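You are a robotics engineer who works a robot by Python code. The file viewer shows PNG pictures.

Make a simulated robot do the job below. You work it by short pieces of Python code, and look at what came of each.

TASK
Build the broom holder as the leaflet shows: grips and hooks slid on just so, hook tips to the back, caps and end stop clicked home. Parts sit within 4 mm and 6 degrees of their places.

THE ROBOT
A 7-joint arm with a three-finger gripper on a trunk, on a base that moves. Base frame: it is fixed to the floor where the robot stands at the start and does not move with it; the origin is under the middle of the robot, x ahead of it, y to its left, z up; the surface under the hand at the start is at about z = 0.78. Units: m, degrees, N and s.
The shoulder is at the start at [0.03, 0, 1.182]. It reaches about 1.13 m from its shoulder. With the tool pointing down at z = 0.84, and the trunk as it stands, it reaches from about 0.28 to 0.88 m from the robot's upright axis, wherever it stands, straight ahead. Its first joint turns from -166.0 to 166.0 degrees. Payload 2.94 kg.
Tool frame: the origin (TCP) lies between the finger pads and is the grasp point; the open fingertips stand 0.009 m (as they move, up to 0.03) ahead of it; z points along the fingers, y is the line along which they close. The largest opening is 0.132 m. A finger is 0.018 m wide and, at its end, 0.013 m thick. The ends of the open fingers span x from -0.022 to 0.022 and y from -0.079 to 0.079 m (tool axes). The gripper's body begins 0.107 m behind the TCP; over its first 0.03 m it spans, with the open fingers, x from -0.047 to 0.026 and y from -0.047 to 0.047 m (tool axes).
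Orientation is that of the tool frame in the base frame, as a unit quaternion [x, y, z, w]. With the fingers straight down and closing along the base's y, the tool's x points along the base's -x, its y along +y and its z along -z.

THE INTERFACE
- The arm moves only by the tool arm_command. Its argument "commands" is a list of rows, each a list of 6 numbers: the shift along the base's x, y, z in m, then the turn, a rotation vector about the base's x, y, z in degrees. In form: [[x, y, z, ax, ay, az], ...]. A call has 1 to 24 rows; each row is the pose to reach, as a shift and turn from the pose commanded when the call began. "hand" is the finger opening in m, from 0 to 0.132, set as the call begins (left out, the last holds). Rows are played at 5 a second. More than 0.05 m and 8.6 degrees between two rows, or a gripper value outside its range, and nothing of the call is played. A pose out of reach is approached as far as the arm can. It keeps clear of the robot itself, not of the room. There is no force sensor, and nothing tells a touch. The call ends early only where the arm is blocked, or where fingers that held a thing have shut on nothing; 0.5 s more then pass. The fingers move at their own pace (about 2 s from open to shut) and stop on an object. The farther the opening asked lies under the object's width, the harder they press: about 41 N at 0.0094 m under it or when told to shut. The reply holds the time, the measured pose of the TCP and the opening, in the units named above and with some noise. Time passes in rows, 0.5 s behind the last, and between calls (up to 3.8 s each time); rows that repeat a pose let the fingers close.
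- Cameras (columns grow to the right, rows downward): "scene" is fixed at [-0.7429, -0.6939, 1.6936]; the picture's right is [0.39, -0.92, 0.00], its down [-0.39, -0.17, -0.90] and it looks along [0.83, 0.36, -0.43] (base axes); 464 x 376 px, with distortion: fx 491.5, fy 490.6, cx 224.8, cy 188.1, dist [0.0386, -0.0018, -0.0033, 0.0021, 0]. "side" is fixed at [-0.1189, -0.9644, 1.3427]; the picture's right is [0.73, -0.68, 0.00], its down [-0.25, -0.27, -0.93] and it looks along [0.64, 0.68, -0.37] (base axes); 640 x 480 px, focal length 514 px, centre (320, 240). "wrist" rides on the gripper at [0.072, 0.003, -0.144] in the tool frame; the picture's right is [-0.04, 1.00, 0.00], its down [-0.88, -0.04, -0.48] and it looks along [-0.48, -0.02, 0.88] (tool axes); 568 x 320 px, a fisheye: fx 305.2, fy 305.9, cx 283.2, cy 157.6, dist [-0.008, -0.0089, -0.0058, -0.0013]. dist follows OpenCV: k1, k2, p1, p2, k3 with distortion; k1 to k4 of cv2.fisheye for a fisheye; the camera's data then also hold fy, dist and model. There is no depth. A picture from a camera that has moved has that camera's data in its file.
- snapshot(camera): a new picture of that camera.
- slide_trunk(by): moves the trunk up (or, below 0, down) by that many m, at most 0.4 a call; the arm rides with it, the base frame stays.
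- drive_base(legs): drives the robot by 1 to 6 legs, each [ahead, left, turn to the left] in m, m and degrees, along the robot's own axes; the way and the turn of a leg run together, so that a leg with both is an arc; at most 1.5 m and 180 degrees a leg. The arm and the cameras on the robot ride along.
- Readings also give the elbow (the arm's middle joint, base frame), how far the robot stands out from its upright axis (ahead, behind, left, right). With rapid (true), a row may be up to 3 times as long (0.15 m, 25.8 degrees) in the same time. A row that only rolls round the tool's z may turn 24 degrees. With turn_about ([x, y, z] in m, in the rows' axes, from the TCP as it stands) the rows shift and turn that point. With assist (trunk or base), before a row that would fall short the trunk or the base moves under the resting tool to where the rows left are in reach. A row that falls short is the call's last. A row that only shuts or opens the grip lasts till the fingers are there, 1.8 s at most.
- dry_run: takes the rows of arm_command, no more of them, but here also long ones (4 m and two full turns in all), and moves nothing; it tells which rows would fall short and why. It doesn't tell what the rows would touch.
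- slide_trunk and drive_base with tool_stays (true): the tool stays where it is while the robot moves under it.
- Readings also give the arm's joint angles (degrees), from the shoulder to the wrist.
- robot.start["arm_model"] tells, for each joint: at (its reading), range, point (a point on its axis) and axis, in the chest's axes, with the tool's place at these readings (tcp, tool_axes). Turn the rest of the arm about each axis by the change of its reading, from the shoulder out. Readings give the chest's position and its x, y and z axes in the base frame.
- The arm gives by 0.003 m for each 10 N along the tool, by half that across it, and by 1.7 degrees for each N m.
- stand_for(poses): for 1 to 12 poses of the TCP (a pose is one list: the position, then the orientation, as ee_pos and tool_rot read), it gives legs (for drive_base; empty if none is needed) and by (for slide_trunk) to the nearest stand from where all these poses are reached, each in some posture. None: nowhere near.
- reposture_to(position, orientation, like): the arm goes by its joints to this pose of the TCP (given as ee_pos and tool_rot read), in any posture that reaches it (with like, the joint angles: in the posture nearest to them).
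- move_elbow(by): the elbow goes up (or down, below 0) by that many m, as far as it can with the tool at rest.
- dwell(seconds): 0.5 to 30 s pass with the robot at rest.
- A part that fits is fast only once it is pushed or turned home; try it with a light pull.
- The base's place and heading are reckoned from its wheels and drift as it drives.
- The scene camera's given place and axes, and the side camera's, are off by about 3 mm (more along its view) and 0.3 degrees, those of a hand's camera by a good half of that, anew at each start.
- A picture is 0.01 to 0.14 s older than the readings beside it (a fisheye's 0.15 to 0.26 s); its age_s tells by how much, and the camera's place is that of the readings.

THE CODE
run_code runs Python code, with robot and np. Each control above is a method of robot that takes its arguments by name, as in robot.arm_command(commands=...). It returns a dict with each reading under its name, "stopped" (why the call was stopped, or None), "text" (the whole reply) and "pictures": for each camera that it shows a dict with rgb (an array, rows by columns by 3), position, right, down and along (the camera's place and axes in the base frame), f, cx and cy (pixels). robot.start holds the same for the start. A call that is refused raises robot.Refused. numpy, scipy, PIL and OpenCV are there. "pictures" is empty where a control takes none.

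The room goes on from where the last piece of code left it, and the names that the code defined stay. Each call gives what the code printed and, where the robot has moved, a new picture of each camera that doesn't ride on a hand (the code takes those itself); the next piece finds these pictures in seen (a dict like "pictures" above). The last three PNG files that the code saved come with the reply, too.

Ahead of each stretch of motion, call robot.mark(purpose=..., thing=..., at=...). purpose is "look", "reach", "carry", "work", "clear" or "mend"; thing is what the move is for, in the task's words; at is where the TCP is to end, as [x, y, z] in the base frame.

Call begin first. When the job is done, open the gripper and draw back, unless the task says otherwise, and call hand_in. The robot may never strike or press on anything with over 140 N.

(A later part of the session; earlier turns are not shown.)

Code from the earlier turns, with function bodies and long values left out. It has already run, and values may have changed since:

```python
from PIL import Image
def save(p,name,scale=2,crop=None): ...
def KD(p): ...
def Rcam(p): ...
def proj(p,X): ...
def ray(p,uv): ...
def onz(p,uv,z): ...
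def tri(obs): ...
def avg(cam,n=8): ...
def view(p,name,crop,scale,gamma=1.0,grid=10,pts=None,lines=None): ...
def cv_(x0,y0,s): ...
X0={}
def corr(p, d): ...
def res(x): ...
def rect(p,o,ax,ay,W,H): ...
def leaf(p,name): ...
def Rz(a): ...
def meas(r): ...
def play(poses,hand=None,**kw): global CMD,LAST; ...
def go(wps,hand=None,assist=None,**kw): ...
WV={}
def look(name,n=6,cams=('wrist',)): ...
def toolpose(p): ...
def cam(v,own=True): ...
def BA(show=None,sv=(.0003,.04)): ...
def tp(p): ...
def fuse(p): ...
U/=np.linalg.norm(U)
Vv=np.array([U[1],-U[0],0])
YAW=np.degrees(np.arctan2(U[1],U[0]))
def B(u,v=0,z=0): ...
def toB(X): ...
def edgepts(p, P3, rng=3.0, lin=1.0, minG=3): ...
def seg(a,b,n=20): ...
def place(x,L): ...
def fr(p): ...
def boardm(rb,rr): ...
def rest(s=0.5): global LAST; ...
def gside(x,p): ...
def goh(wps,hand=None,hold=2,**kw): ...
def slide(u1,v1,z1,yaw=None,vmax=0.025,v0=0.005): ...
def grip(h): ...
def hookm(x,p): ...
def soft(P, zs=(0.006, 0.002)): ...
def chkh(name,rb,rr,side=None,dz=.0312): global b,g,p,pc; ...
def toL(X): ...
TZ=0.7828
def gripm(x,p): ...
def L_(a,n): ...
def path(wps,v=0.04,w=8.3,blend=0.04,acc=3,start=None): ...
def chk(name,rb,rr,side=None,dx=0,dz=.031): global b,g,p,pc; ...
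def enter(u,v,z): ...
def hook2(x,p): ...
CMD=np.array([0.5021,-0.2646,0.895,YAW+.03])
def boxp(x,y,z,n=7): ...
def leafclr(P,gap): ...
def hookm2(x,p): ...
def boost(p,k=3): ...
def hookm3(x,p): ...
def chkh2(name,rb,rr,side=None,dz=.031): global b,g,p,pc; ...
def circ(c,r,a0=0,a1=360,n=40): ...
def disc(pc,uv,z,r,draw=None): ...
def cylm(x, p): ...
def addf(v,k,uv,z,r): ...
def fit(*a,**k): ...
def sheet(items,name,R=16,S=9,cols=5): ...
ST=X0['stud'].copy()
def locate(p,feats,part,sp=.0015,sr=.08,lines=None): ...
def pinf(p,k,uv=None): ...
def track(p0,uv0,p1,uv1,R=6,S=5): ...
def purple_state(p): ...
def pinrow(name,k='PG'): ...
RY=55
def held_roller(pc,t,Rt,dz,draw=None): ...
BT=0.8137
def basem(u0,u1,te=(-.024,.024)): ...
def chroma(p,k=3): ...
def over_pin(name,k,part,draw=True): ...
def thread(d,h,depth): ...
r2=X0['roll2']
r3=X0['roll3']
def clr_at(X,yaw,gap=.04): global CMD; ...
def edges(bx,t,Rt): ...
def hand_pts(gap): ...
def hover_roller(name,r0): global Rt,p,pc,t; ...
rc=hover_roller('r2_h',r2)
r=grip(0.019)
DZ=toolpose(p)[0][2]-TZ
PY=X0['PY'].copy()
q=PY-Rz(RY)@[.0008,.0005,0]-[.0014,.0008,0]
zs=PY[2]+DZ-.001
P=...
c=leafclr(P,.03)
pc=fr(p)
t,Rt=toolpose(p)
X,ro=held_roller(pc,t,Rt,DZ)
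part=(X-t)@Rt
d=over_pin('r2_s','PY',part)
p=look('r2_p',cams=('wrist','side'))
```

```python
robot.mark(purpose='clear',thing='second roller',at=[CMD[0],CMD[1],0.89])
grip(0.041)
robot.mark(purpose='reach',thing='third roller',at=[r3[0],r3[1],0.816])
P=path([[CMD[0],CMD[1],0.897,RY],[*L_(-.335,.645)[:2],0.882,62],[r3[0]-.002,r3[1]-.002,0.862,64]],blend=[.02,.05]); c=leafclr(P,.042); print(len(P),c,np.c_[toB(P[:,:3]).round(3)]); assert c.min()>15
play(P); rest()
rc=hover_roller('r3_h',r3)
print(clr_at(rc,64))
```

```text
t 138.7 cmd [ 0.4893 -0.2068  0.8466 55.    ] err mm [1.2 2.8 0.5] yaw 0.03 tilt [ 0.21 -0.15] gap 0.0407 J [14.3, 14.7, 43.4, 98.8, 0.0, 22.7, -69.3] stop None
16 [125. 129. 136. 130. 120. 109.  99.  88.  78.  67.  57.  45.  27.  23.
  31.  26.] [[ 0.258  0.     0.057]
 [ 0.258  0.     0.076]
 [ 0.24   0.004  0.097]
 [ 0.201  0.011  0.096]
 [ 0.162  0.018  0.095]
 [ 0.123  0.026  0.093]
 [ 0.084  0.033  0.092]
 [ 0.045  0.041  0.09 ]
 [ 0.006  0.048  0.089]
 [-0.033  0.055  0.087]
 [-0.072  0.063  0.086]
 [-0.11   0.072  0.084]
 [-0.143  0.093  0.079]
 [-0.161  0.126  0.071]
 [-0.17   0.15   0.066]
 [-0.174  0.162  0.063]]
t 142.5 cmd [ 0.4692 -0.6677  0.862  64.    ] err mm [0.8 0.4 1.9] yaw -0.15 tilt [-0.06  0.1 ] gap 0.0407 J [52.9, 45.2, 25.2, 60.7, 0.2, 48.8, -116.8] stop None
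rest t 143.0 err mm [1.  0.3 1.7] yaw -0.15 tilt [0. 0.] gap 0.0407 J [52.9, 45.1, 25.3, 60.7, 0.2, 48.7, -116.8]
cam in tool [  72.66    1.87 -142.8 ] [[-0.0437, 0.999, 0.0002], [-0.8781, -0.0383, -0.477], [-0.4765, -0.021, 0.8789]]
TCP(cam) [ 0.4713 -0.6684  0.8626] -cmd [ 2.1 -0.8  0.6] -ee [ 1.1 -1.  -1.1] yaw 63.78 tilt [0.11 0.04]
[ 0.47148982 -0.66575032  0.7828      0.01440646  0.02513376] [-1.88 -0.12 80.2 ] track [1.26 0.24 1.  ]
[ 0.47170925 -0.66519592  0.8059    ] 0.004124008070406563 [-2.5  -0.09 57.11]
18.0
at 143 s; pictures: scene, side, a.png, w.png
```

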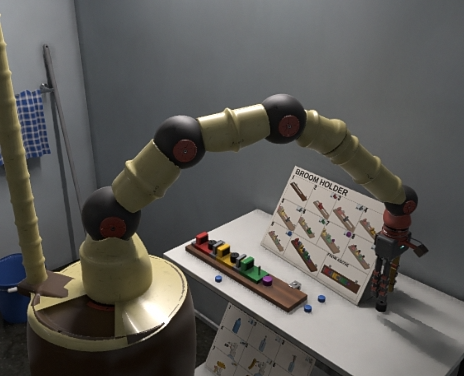

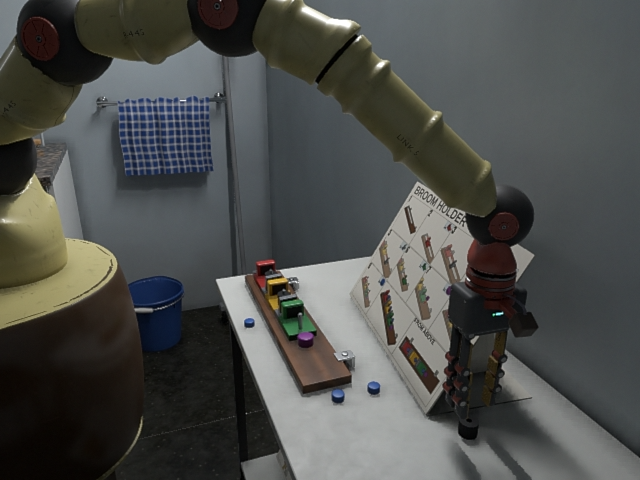

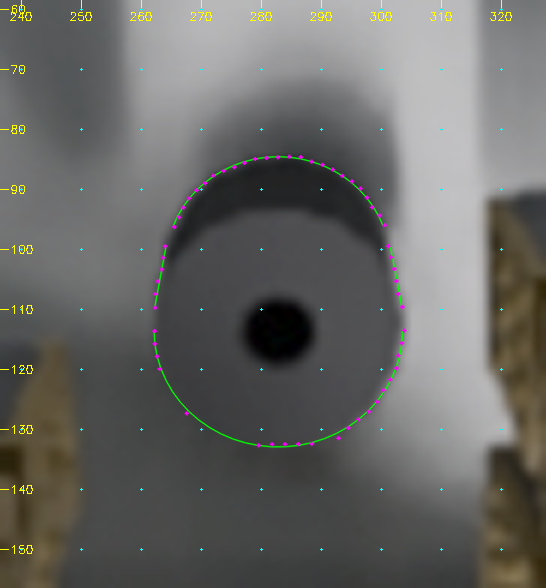

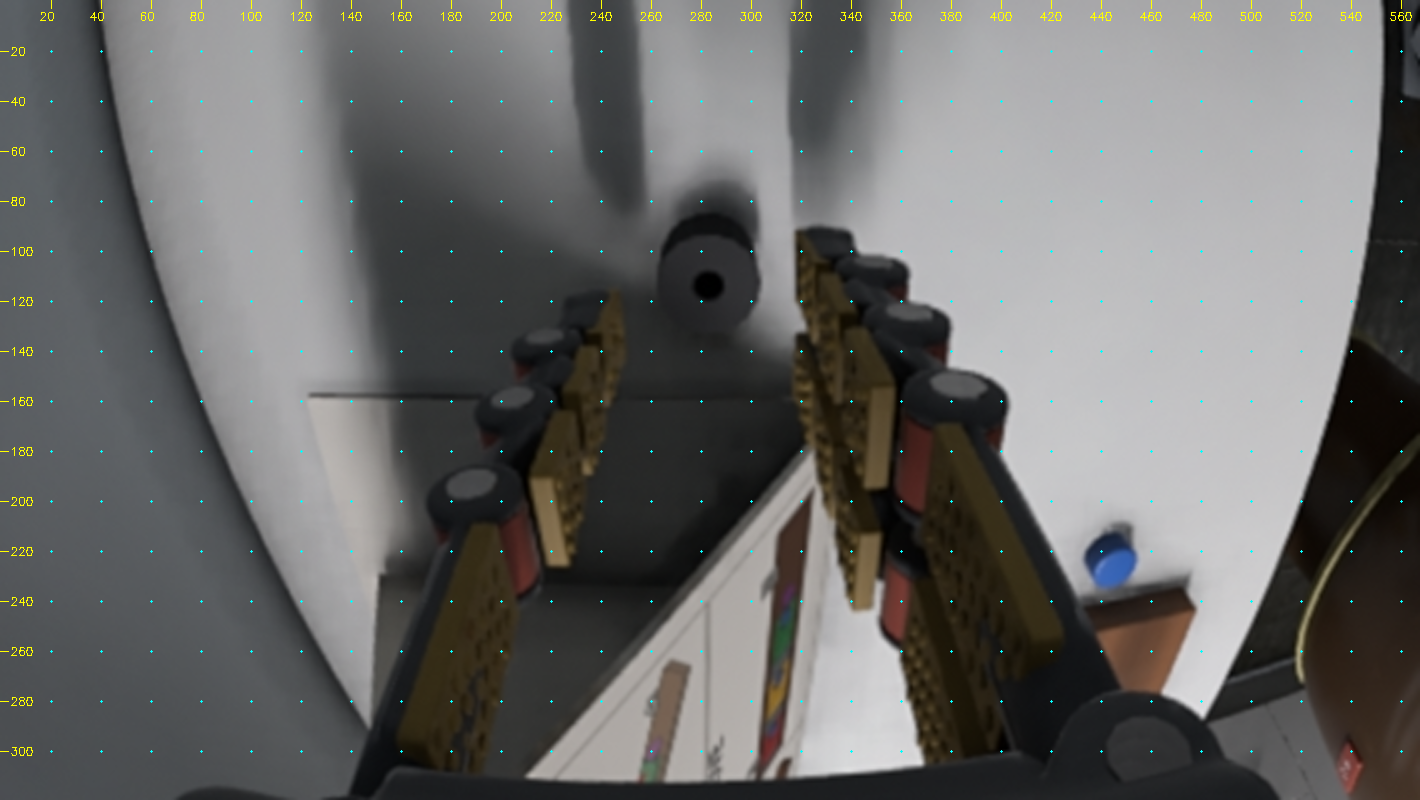

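```python
q=rc-[.0012,.0003,0]
go([[q[0],q[1],0.84,64],[q[0],q[1],0.8152,64]],v=.024)
r=grip(0.019); assert .026<r['finger_gap']<.030
p=look('r3_g',n=1); tp(p); fuse(p); DZ=toolpose(p)[0][2]-TZ; print(DZ)
PG=X0['PG'].copy(); q=PG-Rz(60)@[.0,.0005,0]-[.0012,.0008,0]
robot.mark(purpose='carry',thing='third roller',at=[q[0],q[1],0.846])
zs=PG[2]+DZ-.001
P=soft(path([[CMD[0]-.002,CMD[1]-.001,0.872,64],[*L_(-.335,.645)[:2],0.888,62],[q[0],q[1],0.899,60],[q[0],q[1],zs+.0045,60]],blend=[.025,.05,.012],v=.038),(0.004,)); c=leafclr(P,.03); print(len(P),c,np.c_[toB(P[:,:3]).round(3)]); assert c.min()>14
play(P); rest()
p=look('r3_s',cams=('wrist','side')); tp(p); fuse(p); pc=fr(p); t,Rt=toolpose(p)
X,ro=held_roller(pc,t,Rt,DZ); part=(X-t)@Rt; part[2]=DZ
d=over_pin('r3_s','PG',part); print(d)
```

```text
t 144.6 cmd [ 0.4704 -0.6658  0.8152 64.    ] err mm [ 0.1  1.4 -0.7] yaw -0.15 tilt [0. 0.] gap 0.0407 J [52.7, 48.8, 26.3, 59.3, 0.2, 45.4, -116.7] stop None
t 145.7 cmd [ 0.4704 -0.6658  0.8152 64.    ] err mm [ 0.3  1.  -0.9] yaw 0.11 tilt [ 0.12 -0.19] gap 0.0276 J [52.6, 48.6, 26.4, 59.4, 0.0, 44.9, -116.8] stop None
cam in tool [  72.05    2.81 -144.66] [[-0.0419, 0.9991, -0.0003], [-0.8785, -0.037, -0.4763], [-0.4759, -0.0197, 0.8793]]
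TCP(cam) [ 0.471  -0.6649  0.815 ] -cmd [ 0.6  0.9 -0.2] -ee [ 0.3 -0.1  0.7] yaw 64.14 tilt [ 0.18 -0.18]
0.03243269541919336
16 [ 20.  20.  22.  30.  27.  38.  57.  70.  82.  93. 105. 117. 129. 137.
 136. 134.] [[-0.172  0.162  0.025]
 [-0.173  0.161  0.043]
 [-0.171  0.155  0.068]
 [-0.16   0.125  0.08 ]
 [-0.144  0.094  0.086]
 [-0.115  0.071  0.09 ]
 [-0.08   0.06   0.091]
 [-0.045  0.051  0.093]
 [-0.009  0.042  0.094]
 [ 0.026  0.033  0.095]
 [ 0.062  0.024  0.097]
 [ 0.098  0.014  0.098]
 [ 0.133  0.005  0.099]
 [ 0.151  0.001  0.092]
 [ 0.151  0.001  0.088]
 [ 0.151  0.001  0.084]]
t 149.3 cmd [ 0.448  -0.3054  0.8826 60.    ] err mm [-0.1  1.4  0.6] yaw 0.0 tilt [ 0.16 -0.04] gap 0.0276 J [27.4, 10.5, 42.0, 100.9, 0.2, 26.1, -87.4] stop None
rest t 149.8 err mm [-0.4  1.5  0.5] yaw 0.0 tilt [ 0.11 -0.2 ] gap 0.0276 J [27.4, 10.5, 42.0, 101.0, 0.2, 26.1, -87.5]
cam in tool [  71.48    1.81 -145.16] [[-0.0459, 0.9989, 0.0007], [-0.8768, -0.0399, -0.4792], [-0.4786, -0.0226, 0.8777]]
TCP(cam) [ 0.4496 -0.3038  0.8846] -cmd [1.6 1.5 2. ] -ee [2.  0.1 1.5] yaw 59.8 tilt [ 0.32 -0.06]
hole [284.08 139.85] [0.11 0.53 9.13] 4.24 body [-0.16  0.73 32.43] [14.65 23.3 ]
width 55.51 chroma shift [-0.35] pin by edges - map [-0.36 -1.39] part-pin u,v,z [ 1.54 -0.69  4.55]
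[ 0.00003596 -0.00168265 -0.        ]
at 150 s; pictures: scene, side, a.png
```

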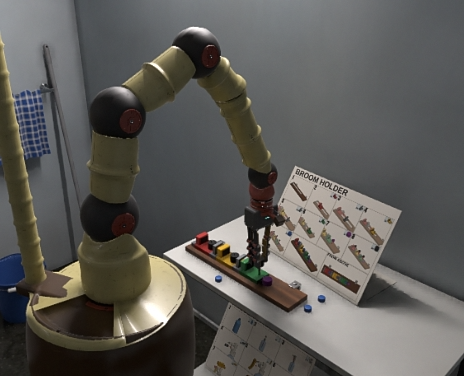

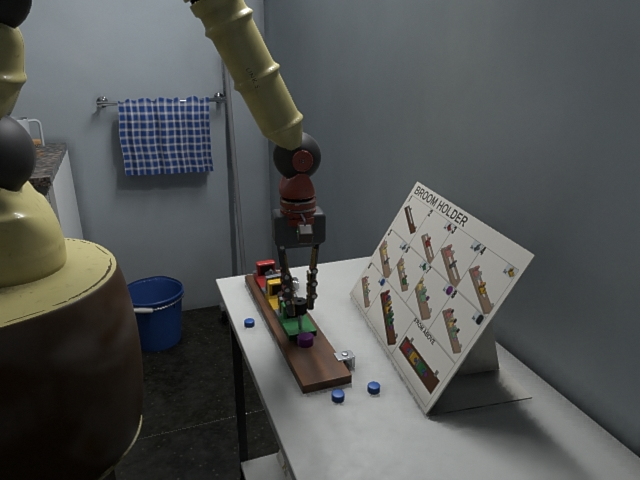

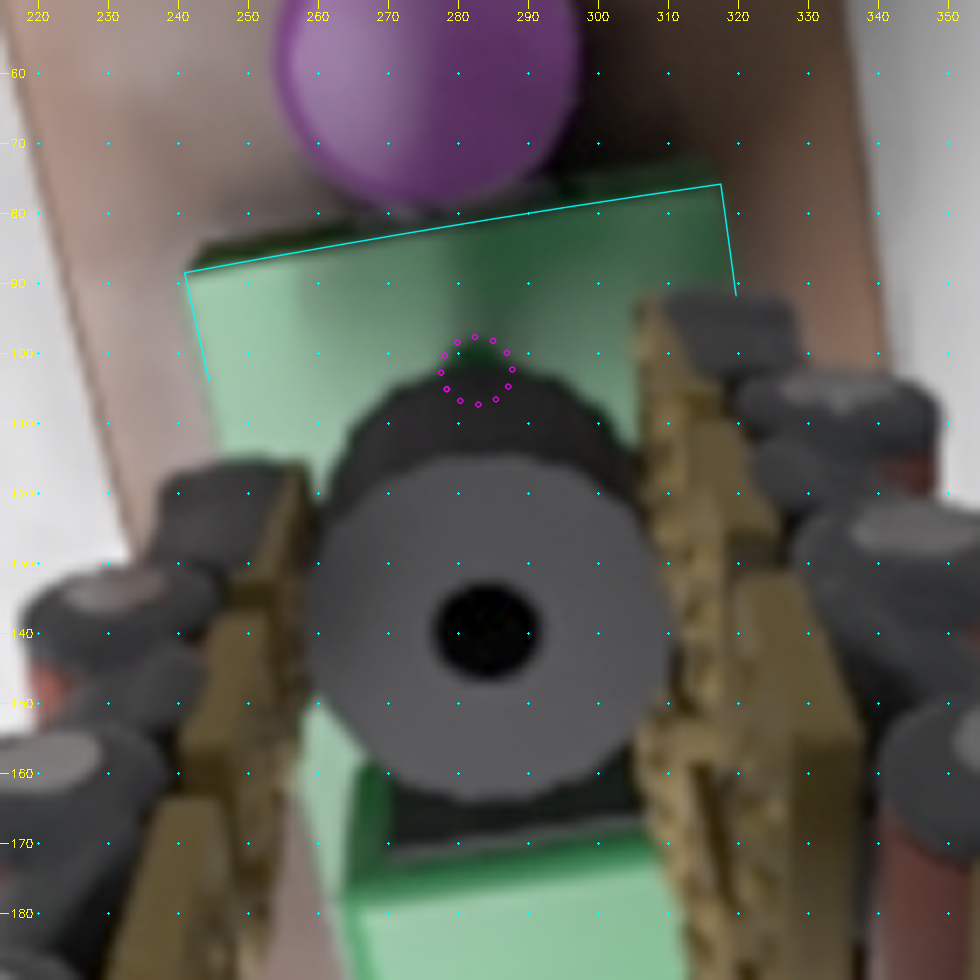

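```python
ok=thread(-.0012*U+.0007*Vv,.0045,.0328)
p=look('r3_p',cams=('wrist','side')); tp(p); fuse(p)
view(p,'w.png',(150,0,420,320),3.5,gamma=.7);
for v,k in [('r1_p','PR'),('r2_p','PY'),('r3_p','PG')]:
    pc=fr(WV[v]); uv,X,rr=disc(pc,proj(pc,X0[k])[0]+[0,0],X0[k][2],.003); print(v,uv,((X-X0[k])*1000).round(2),rr)
for k in ['cap1','cap2','cap3']: print(k,toB(X0[k]).round(4),toL(X0[k]).round(3))
for v,k in [('y_f','cap3'),('h2_f','cap3'),('h2_s','cap1'),('red_h','cap2')]:
    print(v,fit([cam(v)],cylm,[*X0[k][:2],TZ,.0105,.0105],free=[0,1,3,4],draw=('a.png',None,600) if v=='h2_s' else None))
```

```text
t 150.8 cmd [ 0.4481 -0.3067  0.8721 60.    ] err mm [2.1 1.  1.2] yaw 0.0 tilt [ 0.21 -0.14] gap 0.0276 J [27.6, 11.7, 42.5, 100.3, 0.2, 25.0, -87.7] stop None
z lag 0.0006999999999999229
t 151.9 cmd [ 0.4481 -0.3067  0.8453 60.    ] err mm [0.3 2.3 1.6] yaw 0.0 tilt [ 0.11 -0.2 ] gap 0.0276 J [27.5, 14.3, 43.8, 99.0, 0.2, 22.5, -87.6] stop None
rest t 152.4 err mm [0.2 2.3 1.5] yaw 0.0 tilt [ 0.16 -0.04] gap 0.0276 J [27.5, 14.2, 43.9, 99.0, 0.3, 22.4, -87.7]
cam in tool [  73.08    1.58 -143.46] [[-0.0446, 0.999, 0.0001], [-0.8795, -0.0392, -0.4743], [-0.4738, -0.0212, 0.8804]]
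TCP(cam) [ 0.4491 -0.3064  0.8461] -cmd [1.  0.3 0.9] -ee [ 0.8 -2.  -0.7] yaw 59.88 tilt [ 0.17 -0.15]
r1_p [285.16505746 148.69036734] [-1.39 -0.2   0.  ] 0.0030625401223029793
r2_p [283.89470534 143.27244249] [ 0.06 -0.39  0.  ] 0.003044462390667056
r3_p [283.23804799 146.74815206] [-0.26 -1.81  0.  ] 0.0030468089053066983
cap1 [[-0.0309  0.0066 -0.0058]] [[-0.232  0.564  0.793]]
cap2 [[-0.032   0.0715 -0.0058]] [[-0.226  0.629  0.793]]
cap3 [[ 0.2488 -0.0793 -0.0058]] [[0.038 0.45  0.793]]
y_f [ 0.41380257 -0.18485152  0.7828      0.01073705  0.01131632]
h2_f [ 0.41370487 -0.18406037  0.7828      0.01069317  0.01117451]
h2_s [ 0.38258288 -0.47476239  0.7828      0.01066888  0.01077409]
red_h [ 0.44214514 -0.50172112  0.7828      0.0110732   0.00909229]
at 152 s; pictures: scene, side, w.png, a.png
```

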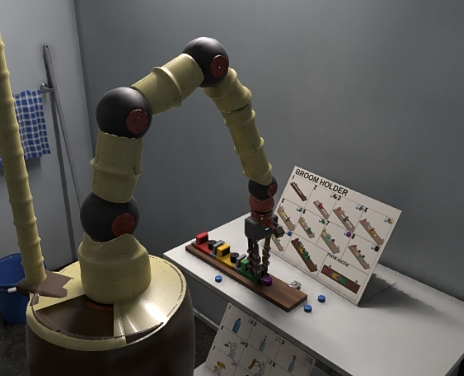

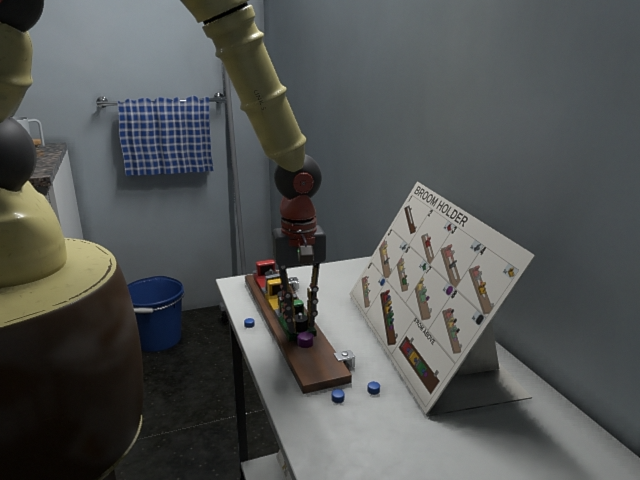

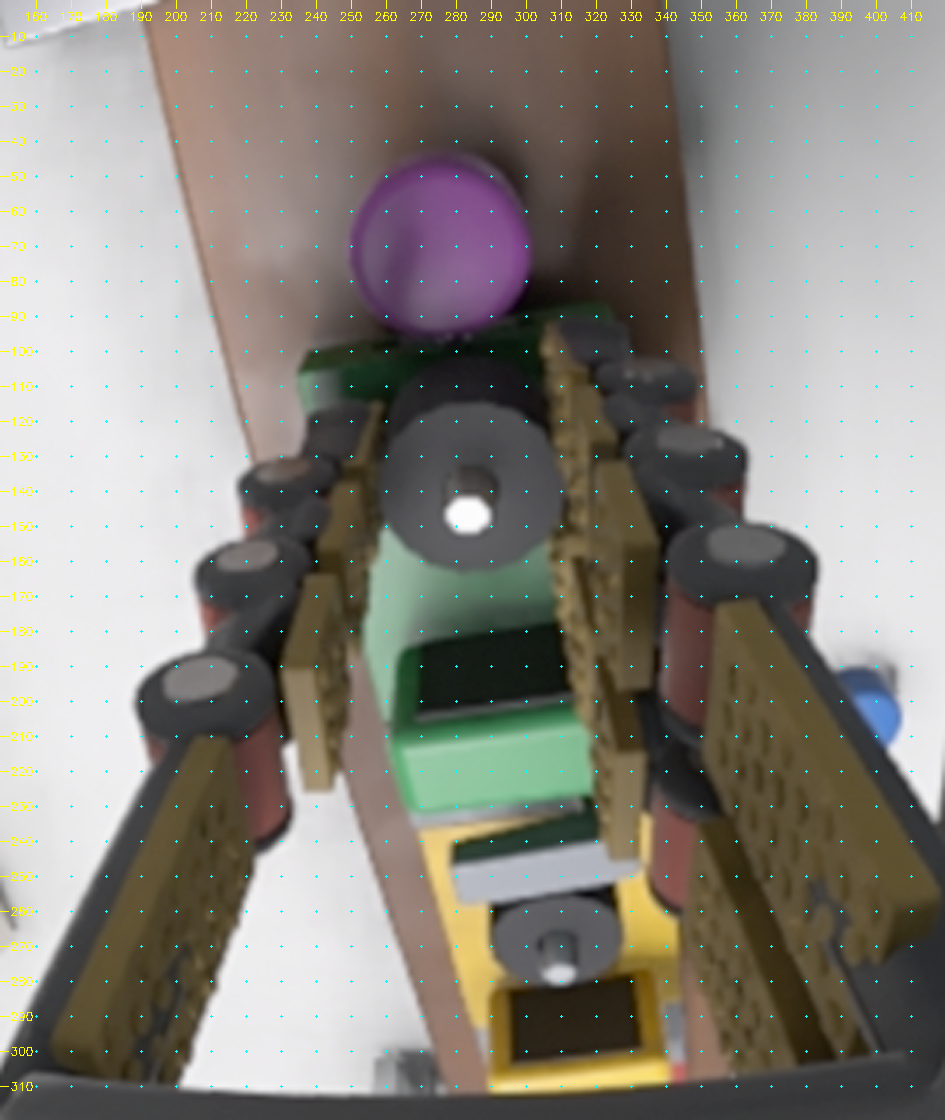

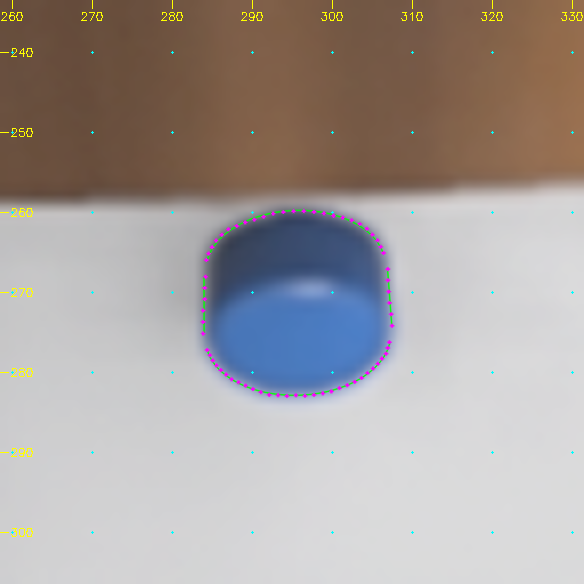

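```python
robot.mark(purpose='clear',thing='third roller',at=[CMD[0],CMD[1],0.885])
grip(0.035)
c1_=np.array([0.3825,-0.475,TZ])
robot.mark(purpose='reach',thing='first cap',at=[c1_[0],c1_[1],0.809])
P=path([[CMD[0],CMD[1],0.888,60],[c1_[0]-.001,c1_[1]-.001,0.848,68]],blend=[.015]); print(len(P),np.c_[toB(P[:,:3]).round(3)])
play(P); rest()
def blue(p,k=2.5):
    q=dict(p); a=p['rgbf']; q['rgbf']=np.repeat(np.clip(40+k*(a[...,2]-a[...,0]),0,255)[...,None],3,2).astype(np.float32); return q
def hover_cap(name,c0):
    global p,pc,t,Rt
    p=look(name,cams=('wrist','side')); tp(p); fuse(p); pc=fr(p); t,Rt=toolpose(p)
    c=fit([pc],cylm,[*c0[:2],TZ,.0107,.011],free=[0,1,3],draw=('a.png',None,600)); print(c,((c[:3]-t)@Rt*1000).round(2),'track',((t-CMD[:3])*1000).round(2))
    view(p,'w.png',(0,0,568,320),2.5,grid=20); return c[:3]
cc=hover_cap('c1_h',c1_)
```

```text
t 153.1 cmd [ 0.4481 -0.3067  0.8453 60.    ] err mm [ 1.1  1.9 -0.5] yaw 0.0 tilt [ 0.16 -0.04] gap 0.0343 J [27.5, 14.4, 43.8, 98.9, 0.3, 22.5, -87.6] stop None
9 [[ 0.15   0.001  0.055]
 [ 0.15   0.001  0.071]
 [ 0.133  0.002  0.085]
 [ 0.1    0.003  0.078]
 [ 0.067  0.003  0.071]
 [ 0.034  0.004  0.064]
 [ 0.001  0.005  0.056]
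 [-0.021  0.006  0.052]
 [-0.032  0.006  0.049]]
t 155.3 cmd [ 0.3815 -0.476   0.848  68.    ] err mm [-0.7 -0.2  0.3] yaw -0.02 tilt [0. 0.] gap 0.0343 J [47.9, 19.6, 40.9, 92.0, 0.2, 27.2, -116.0] stop None
rest t 155.8 err mm [-0.9 -0.3  0.2] yaw -0.02 tilt [-0.1  -0.06] gap 0.0343 J [47.8, 19.6, 41.0, 92.1, -0.1, 27.1, -115.7]
cam in tool [  70.83    3.76 -142.88] [[-0.0419, 0.9991, 0.0028], [-0.8788, -0.0355, -0.4759], [-0.4754, -0.0224, 0.8795]]
TCP(cam) [ 0.3808 -0.4751  0.8471] -cmd [-0.7  0.9 -0.9] -ee [ 0.2  1.2 -1.1] yaw 68.01 tilt [ 0.11 -0.14]
[ 0.38347727 -0.47615821  0.7828      0.01094427  0.011     ] [-0.21 -2.08 65.34] track [-0.06  0.55  0.14]
at 156 s; pictures: scene, side, a.png, w.png
```

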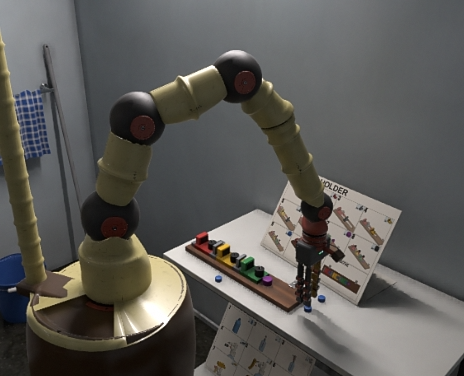

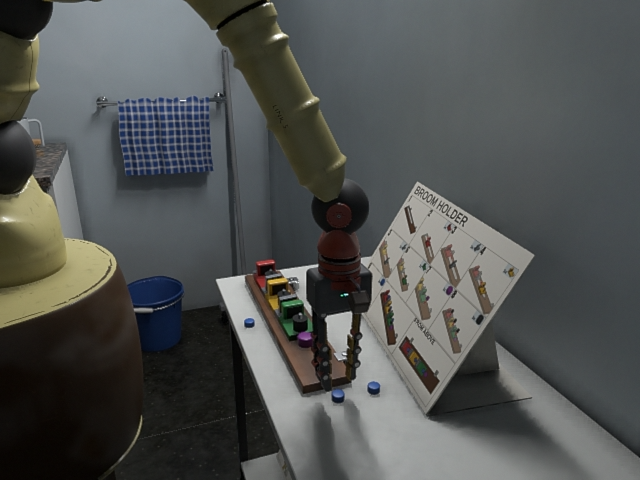

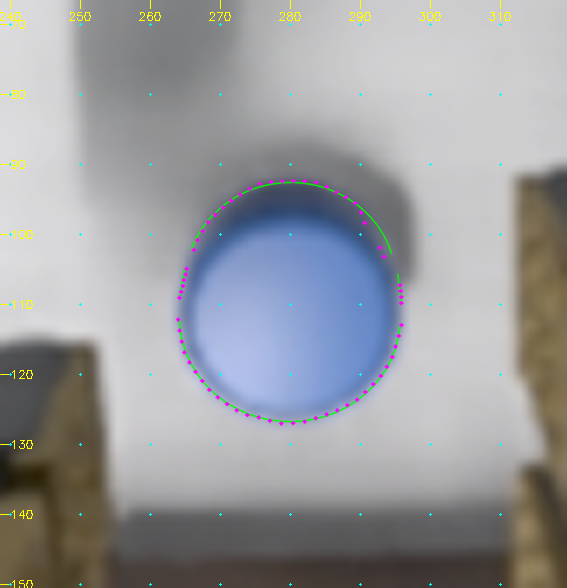

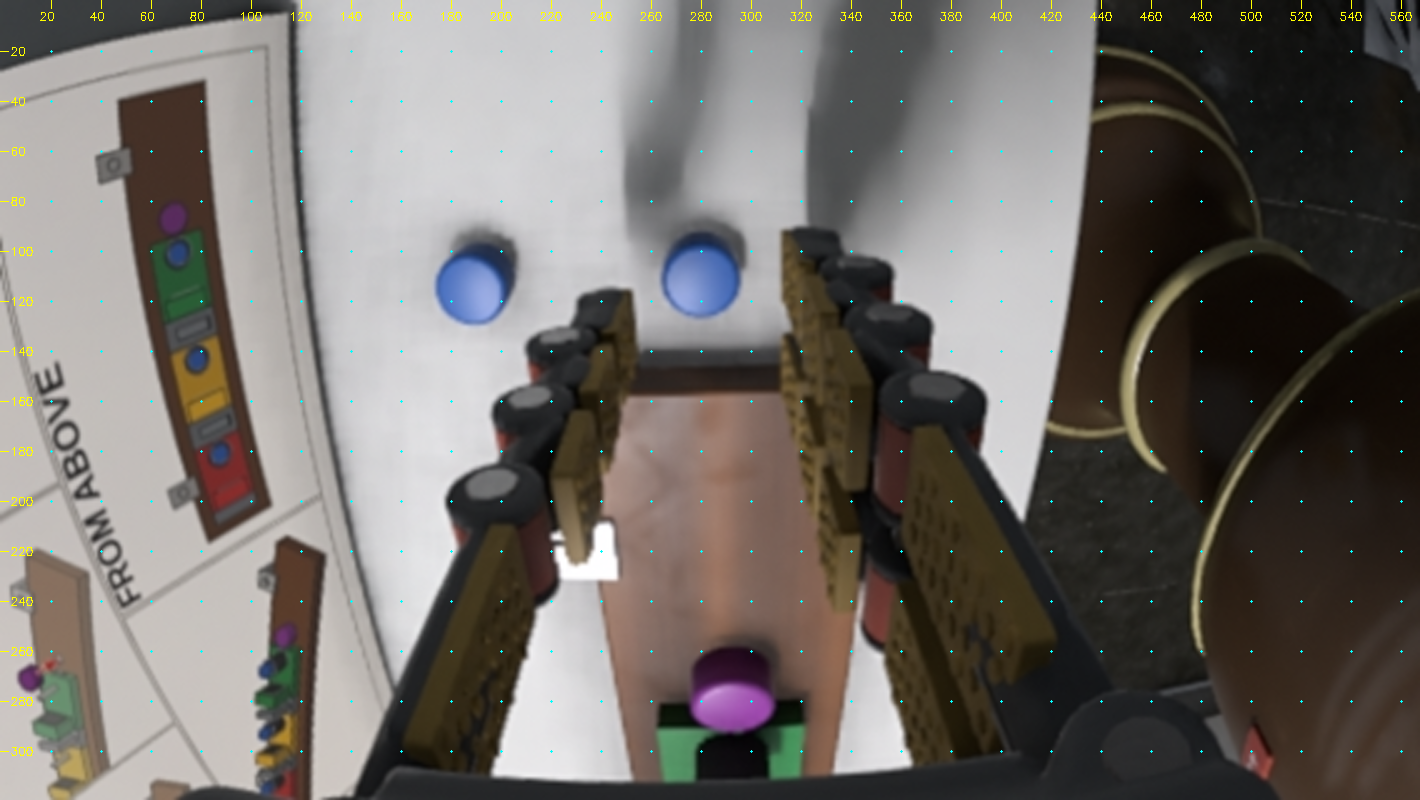

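```python
q=cc-[.0005,.0005,0]
go([[q[0],q[1],0.828,68],[q[0],q[1],0.8092,68]],v=.02)
r=grip(0.0125); rest()
p=look('c1_g',cams=('wrist','side')); tp(p); fuse(p); pc=fr(p); t,Rt=toolpose(p); DZ=t[2]-TZ; print(DZ)
def held_cap(pc,t,Rt,dz,draw=None):
    c=t+Rt@[0,.0007,dz]
    a=fit([blue(pc)],cylm,[*c,.0108,.011],free=[0,1],rngs=(5,3,2))
    x=fit([boost(pc,1.6)],cylm,a,free=[0,1,3],rngs=(2,1.5,1.2),draw=draw)
    part=(x[:3]-t)@Rt; print('cap in tool',((a[:3]-t)@Rt*1000).round(2),(part*1000).round(2),(x[3]*1000).round(2)); return part
part=held_cap(pc,t,Rt,DZ,('a.png',None,800))
view(WV['c1_g_side'],'si.png',(305,360,375,420),13,gamma=.7);
```

```text
t 157.2 cmd [ 0.383  -0.4767  0.8092 68.    ] err mm [0.8 1.  0.7] yaw -0.17 tilt [-0.1  -0.06] gap 0.0343 J [47.6, 23.8, 42.3, 89.6, -0.1, 24.2, -115.4] stop None
t 158.3 cmd [ 0.383  -0.4767  0.8092 68.    ] err mm [1.2 0.7 1.1] yaw -0.17 tilt [-0.1  -0.06] gap 0.021 J [47.6, 23.8, 42.2, 89.5, -0.1, 24.3, -115.4] stop None
rest t 158.8 err mm [1.2 0.7 1.1] yaw -0.17 tilt [-0.1  -0.06] gap 0.021 J [47.6, 23.8, 42.2, 89.5, -0.1, 24.3, -115.4]
cam in tool [  72.37    0.67 -143.98] [[-0.0402, 0.9992, 0.0018], [-0.8783, -0.0345, -0.4768], [-0.4763, -0.0207, 0.879]]
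TCP(cam) [ 0.3865 -0.4772  0.8104] -cmd [ 3.5 -0.5  1.2] -ee [ 2.3 -1.2  0.1] yaw 67.95 tilt [ 0.08 -0.07]
0.027391182275628423
cap in tool [-0.04  0.3  27.39] [ 0.08  0.15 27.39] 10.97
at 159 s; pictures: scene, side, a.png, si.png
```

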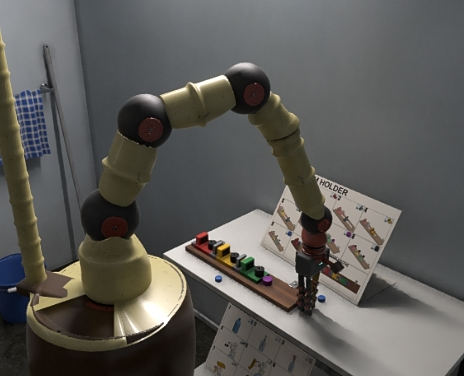

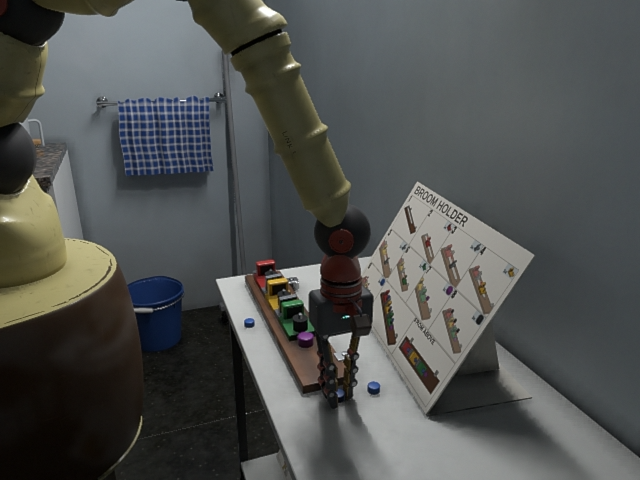

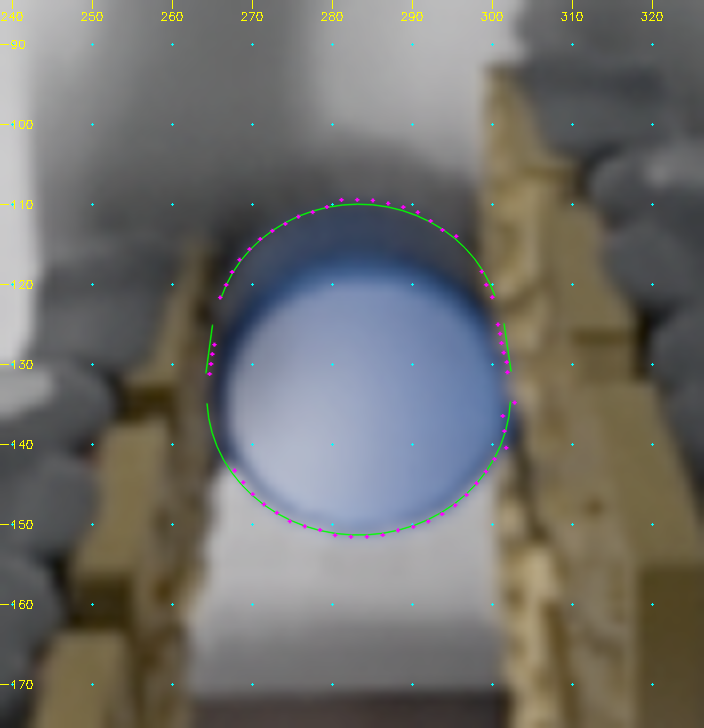

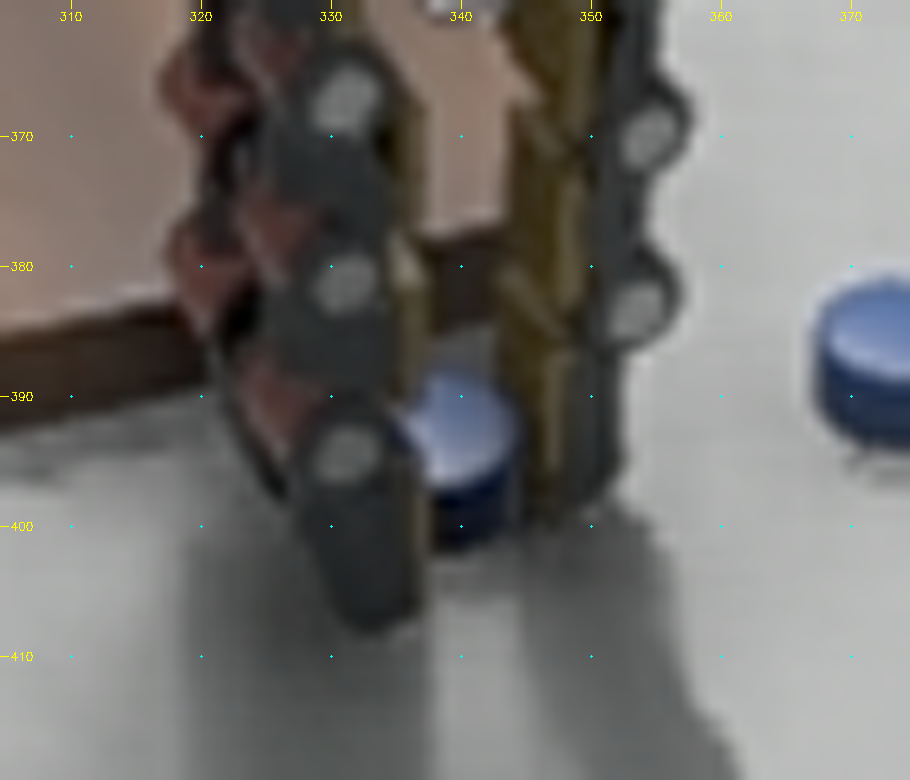

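```python
q=PG-[.0003,.0012,0]-[.0010,.0010,0]
robot.mark(purpose='carry',thing='first cap',at=[q[0],q[1],0.866])
zs=PG[2]+DZ-.001
P=soft(path([[CMD[0],CMD[1],0.868,68],[q[0],q[1],0.897,66],[q[0],q[1],zs+.0045,66]],blend=[.022,.012],v=.034),(0.004,)); print(len(P),np.c_[toB(P[:,:3]).round(3)])
play(P); rest()
p=look('c1_s',cams=('wrist','side')); tp(p); fuse(p); pc=fr(p); t,Rt=toolpose(p)
part2=held_cap(pc,t,Rt,DZ,('b.png',None,600))
d=over_pin('c1_s','PG',(part+part2)/2); print(d)
```

```text
11 [[-0.032  0.008  0.018]
 [-0.032  0.008  0.033]
 [-0.031  0.008  0.055]
 [-0.013  0.007  0.072]
 [ 0.017  0.006  0.077]
 [ 0.048  0.005  0.082]
 [ 0.079  0.003  0.087]
 [ 0.109  0.002  0.092]
 [ 0.14   0.001  0.096]
 [ 0.15   0.001  0.083]
 [ 0.15   0.001  0.079]]
t 161.5 cmd [ 0.4474 -0.3065  0.8775 66.    ] err mm [0.5 0.2 1.2] yaw -0.24 tilt [0. 0.] gap 0.021 J [27.4, 11.2, 42.2, 100.5, 0.1, 26.0, -93.4] stop None
rest t 162.0 err mm [0.9 0.2 1. ] yaw -0.24 tilt [-0.19 -0.12] gap 0.021 J [27.4, 11.2, 42.2, 100.4, 0.0, 26.0, -93.3]
cam in tool [  72.38    3.14 -142.55] [[-0.0409, 0.9992, 0.0016], [-0.8779, -0.0352, -0.4776], [-0.4771, -0.021, 0.8786]]
TCP(cam) [ 0.4484 -0.3064  0.8772] -cmd [ 1.   0.1 -0.3] -ee [ 0.1 -0.1 -1.3] yaw 65.85 tilt [ 0.   -0.08]
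cap in tool [-0.63  0.3  27.39] [ 0.14  0.08 27.39] 11.17
width 55.53 chroma shift [0.08] pin by edges - map [-0.29 -0.42] part-pin u,v,z [-1.41  0.29  4.02]
[ 0.00027974  0.00141308 -0.        ]
at 162 s; pictures: scene, side, b.png, a.png
```

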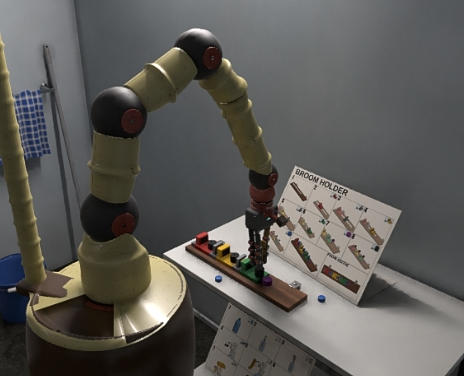

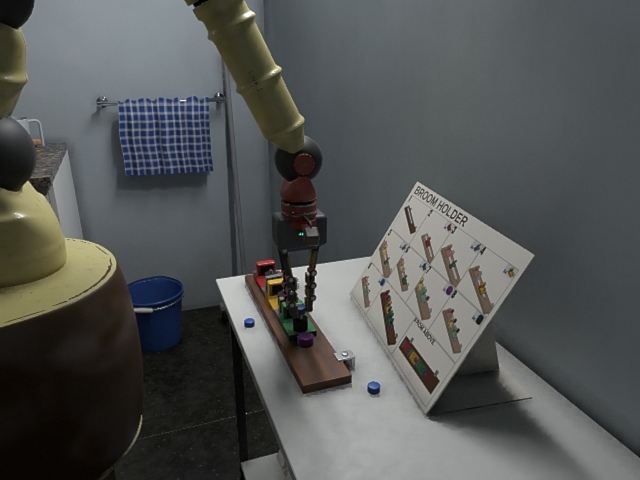

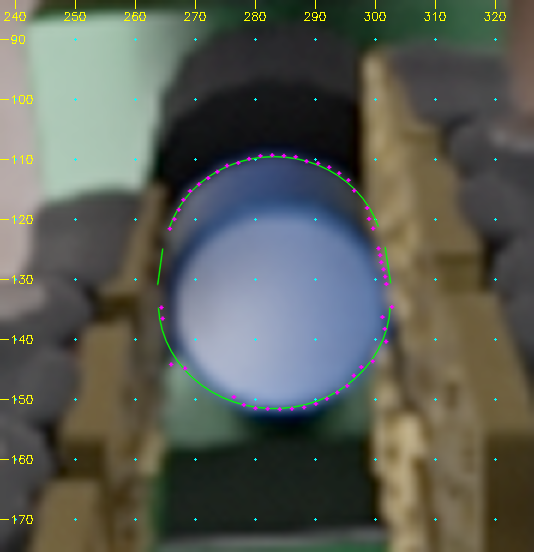

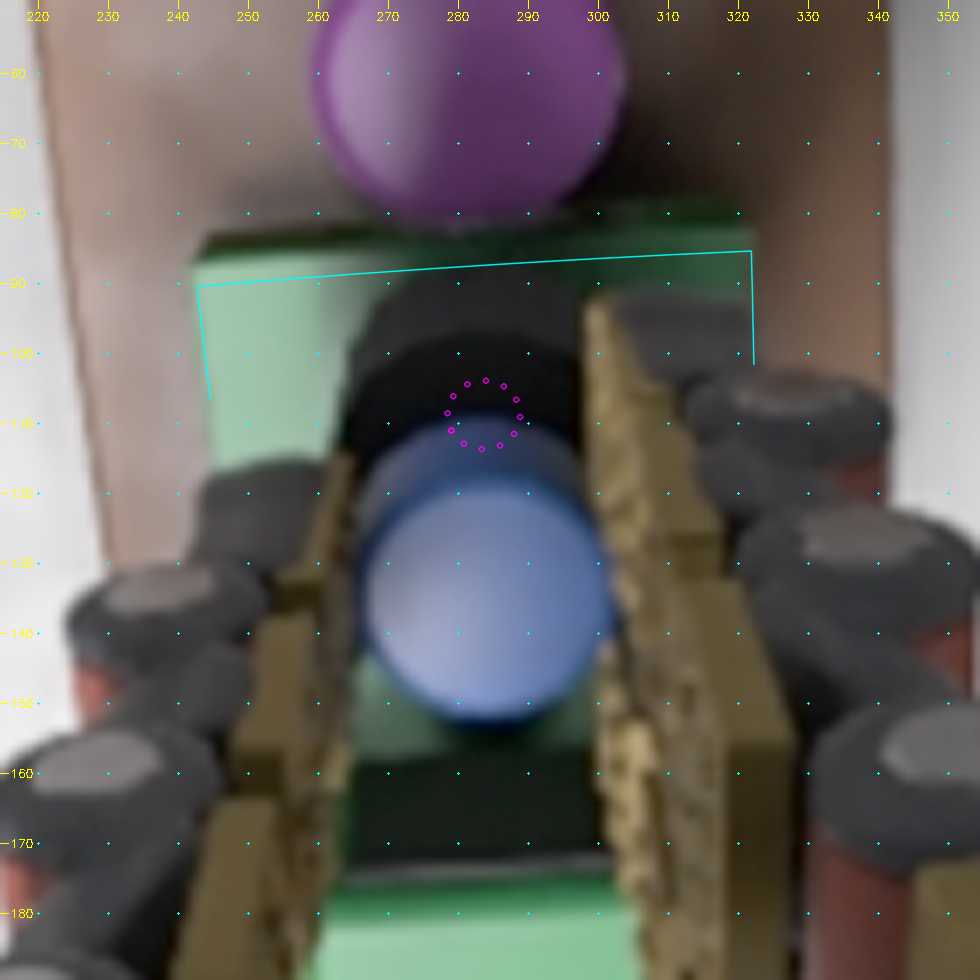

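```python
def over_pin(name,k,part,du=0.,te=((-.026,-.016),(.016,.026))):
    p=WV[name]; pc=fr(p); t,Rt=toolpose(p); c=X0[k]-U*(.0158-du)
    def m(x,p): return place(x,[seg([0,a,0],[0,b,0],15) for a,b in te]+[seg([.001,x[4]/2,0],[.007,x[4]/2,0],10),seg([.001,-x[4]/2,0],[.016,-x[4]/2,0],20)])
    x=fit([boost(pc,1.5)],m,[c[0],c[1],BT,YAW,.0555],free=[0,1,4],rngs=(2.5,2,1.2))
    x2=fit([chroma(pc)],lambda y,p:place(np.r_[x[:3]+y[0]*U,YAW],[seg([0,a,0],[0,b,0],15) for a,b in te]),[0.],rngs=(2,1.5))
    o=x[:3]+x2[0]*U*(0 if k=='PG' else 1); pb=t+Rt@np.array(part); pin=o+U*.0158
    print('width',(x[4]*1000).round(2),'chroma shift',(x2*1000).round(2),'pin by edges - map (u,v)',(np.array([(pin-X0[k])@U,(pin-X0[k])@Vv])*1000).round(2),'part-pin u,v,z',(np.array([(pb-pin)@U,(pb-pin)@Vv,pb[2]-X0[k][2]])*1000).round(2))
    a=CMD[3]+180; RT=BT+.0233
    rr=fit([boost(pc,5)],lambda y,p:[circ([y[0],y[1],RT],.0143,a-45,a+70,30),circ([y[0],y[1],BT],.0143,a+25,a+70,15)],pin[:2],rngs=(2,1.5))
    print('roller - pin',(np.array([(rr-pin[:2])@U[:2],(rr-pin[:2])@Vv[:2]])*1000).round(2))
    view(pc,'a.png',(215,50,355,190),7,gamma=.6,lines=[(o-Vv*.0277,o+Vv*.0277),(o-Vv*.0277,o-Vv*.0277+U*.012),(o+Vv*.0277,o+Vv*.0277+U*.012)],pts=circ([*pin[:2],RT],.0143,a-90,a+90,13))
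    return (pin-pb)*[1,1,0]
d=over_pin('c1_s','PG',(part+part2)/2,du=-.0027); print(d)
for v in ['r3_s','r3_p','c1_s']:
    pc=fr(WV[v]); x=fit([pc],lambda y,p:[circ([y[0],y[1],.8175],y[2],-30,170,40)],[ST[0],ST[1],.0147]); print(v,'end stop centre',(toB([x[0],x[1],.8])*1000).round(2),x[2])
```

```text
width 55.37 chroma shift [-0.32] pin by edges - map (u,v) [-3.01 -0.04] part-pin u,v,z [1.1  0.23 4.02]
roller - pin [ 0.63 -0.13]
[-0.00063768 -0.00092373 -0.        ]
r3_s end stop centre [[118.2   -0.58   1.14]] 0.013660492497287556
r3_p end stop centre [[117.81   0.53   1.14]] 0.014416993295593141
c1_s end stop centre [[116.64   0.29   1.14]] 0.014716624311170759
at 162 s; pictures: a.png
```

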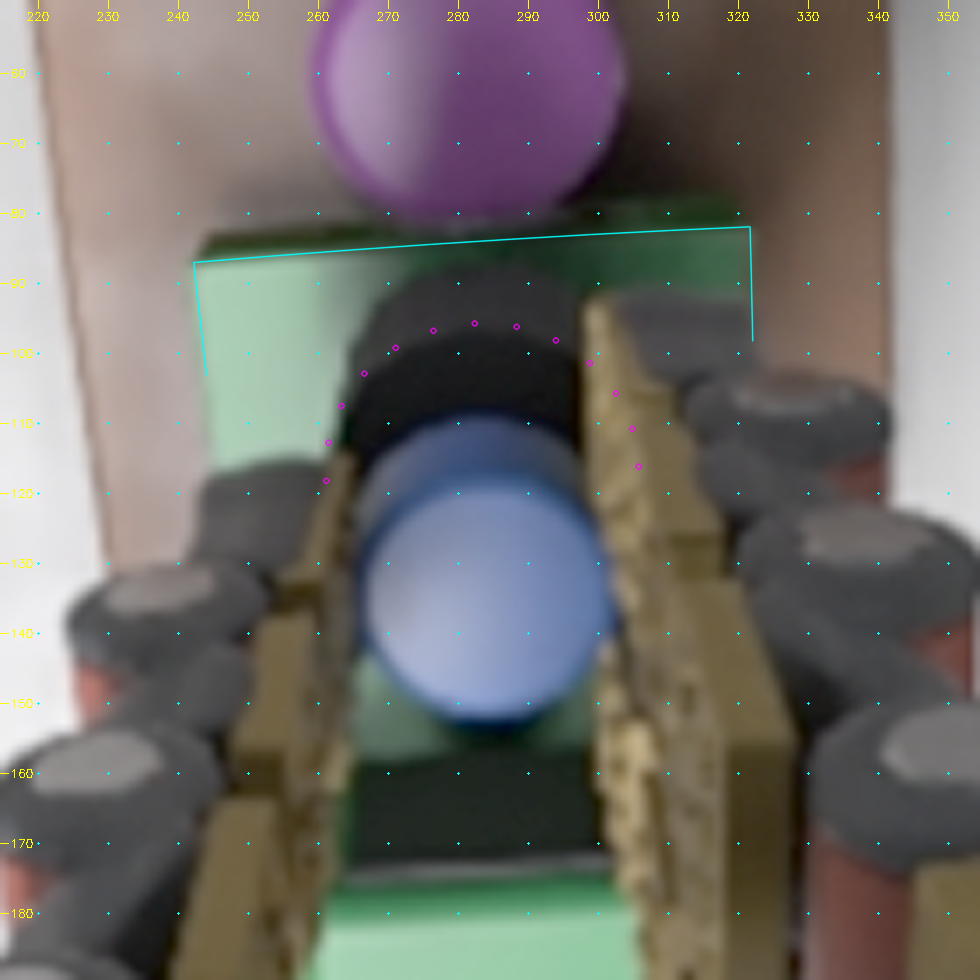

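```python
def capstate(name,k):
    global p,pc,t,Rt
    p=look(name,cams=('wrist','side')); t0,_=tp(p); z=(t0[2]+p['ee'][2])/2; fuse(p); pc=fr(p); t,Rt=toolpose(p)
    print('>>',name,'cap bottom below pin top',round((X0[k][2]-(z-DZ))*1000,1)); held_cap(pc,t,Rt,DZ)
def strip(names,crop=(235,70,335,200),side=None):
    Image.fromarray(np.hstack([view(WV[n],None,crop,4 if len(names)>3 else 5,gamma=.55) for n in names])).save('a.png')
    if side: Image.fromarray(np.hstack([view(WV[n+'_side'],None,side,9 if len(names)>3 else 12,gamma=.55) for n in names])).save('b.png')
q=CMD[:3]-.00085*U-.00025*Vv; z0=CMD[2]
go([[q[0],q[1],z0-.0025,CMD[3]],[q[0],q[1],z0-.0110,CMD[3]]],v=.005,acc=1,blend=.001); rest()
capstate('c1_p','PG'); strip(['c1_s','c1_p'],side=(280,290,320,335))
```

```text
t 163.0 cmd [ 0.4469 -0.3072  0.8665 66.    ] err mm [1.3 2.1 0.3] yaw -0.24 tilt [0. 0.] gap 0.021 J [27.6, 12.3, 42.8, 99.9, 0.0, 24.9, -93.5] stop None
rest t 163.5 err mm [ 1.   2.2 -0.1] yaw -0.24 tilt [-0.19 -0.12] gap 0.021 J [27.6, 12.3, 42.8, 99.9, 0.0, 24.9, -93.4]
cam in tool [  73.48    1.44 -143.15] [[-0.0415, 0.9991, -0.0004], [-0.8779, -0.0367, -0.4774], [-0.477, -0.0195, 0.8787]]
TCP(cam) [ 0.4489 -0.3068  0.8657] -cmd [ 2.   0.5 -0.8] -ee [ 1.  -1.8 -0.7] yaw 65.81 tilt [-0.11 -0.04]
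>> c1_p cap bottom below pin top 8.0
cap in tool [-0.39  0.27 27.39] [ 0.26  0.22 27.39] 11.11
at 163 s; pictures: scene, side, a.png, b.png
```

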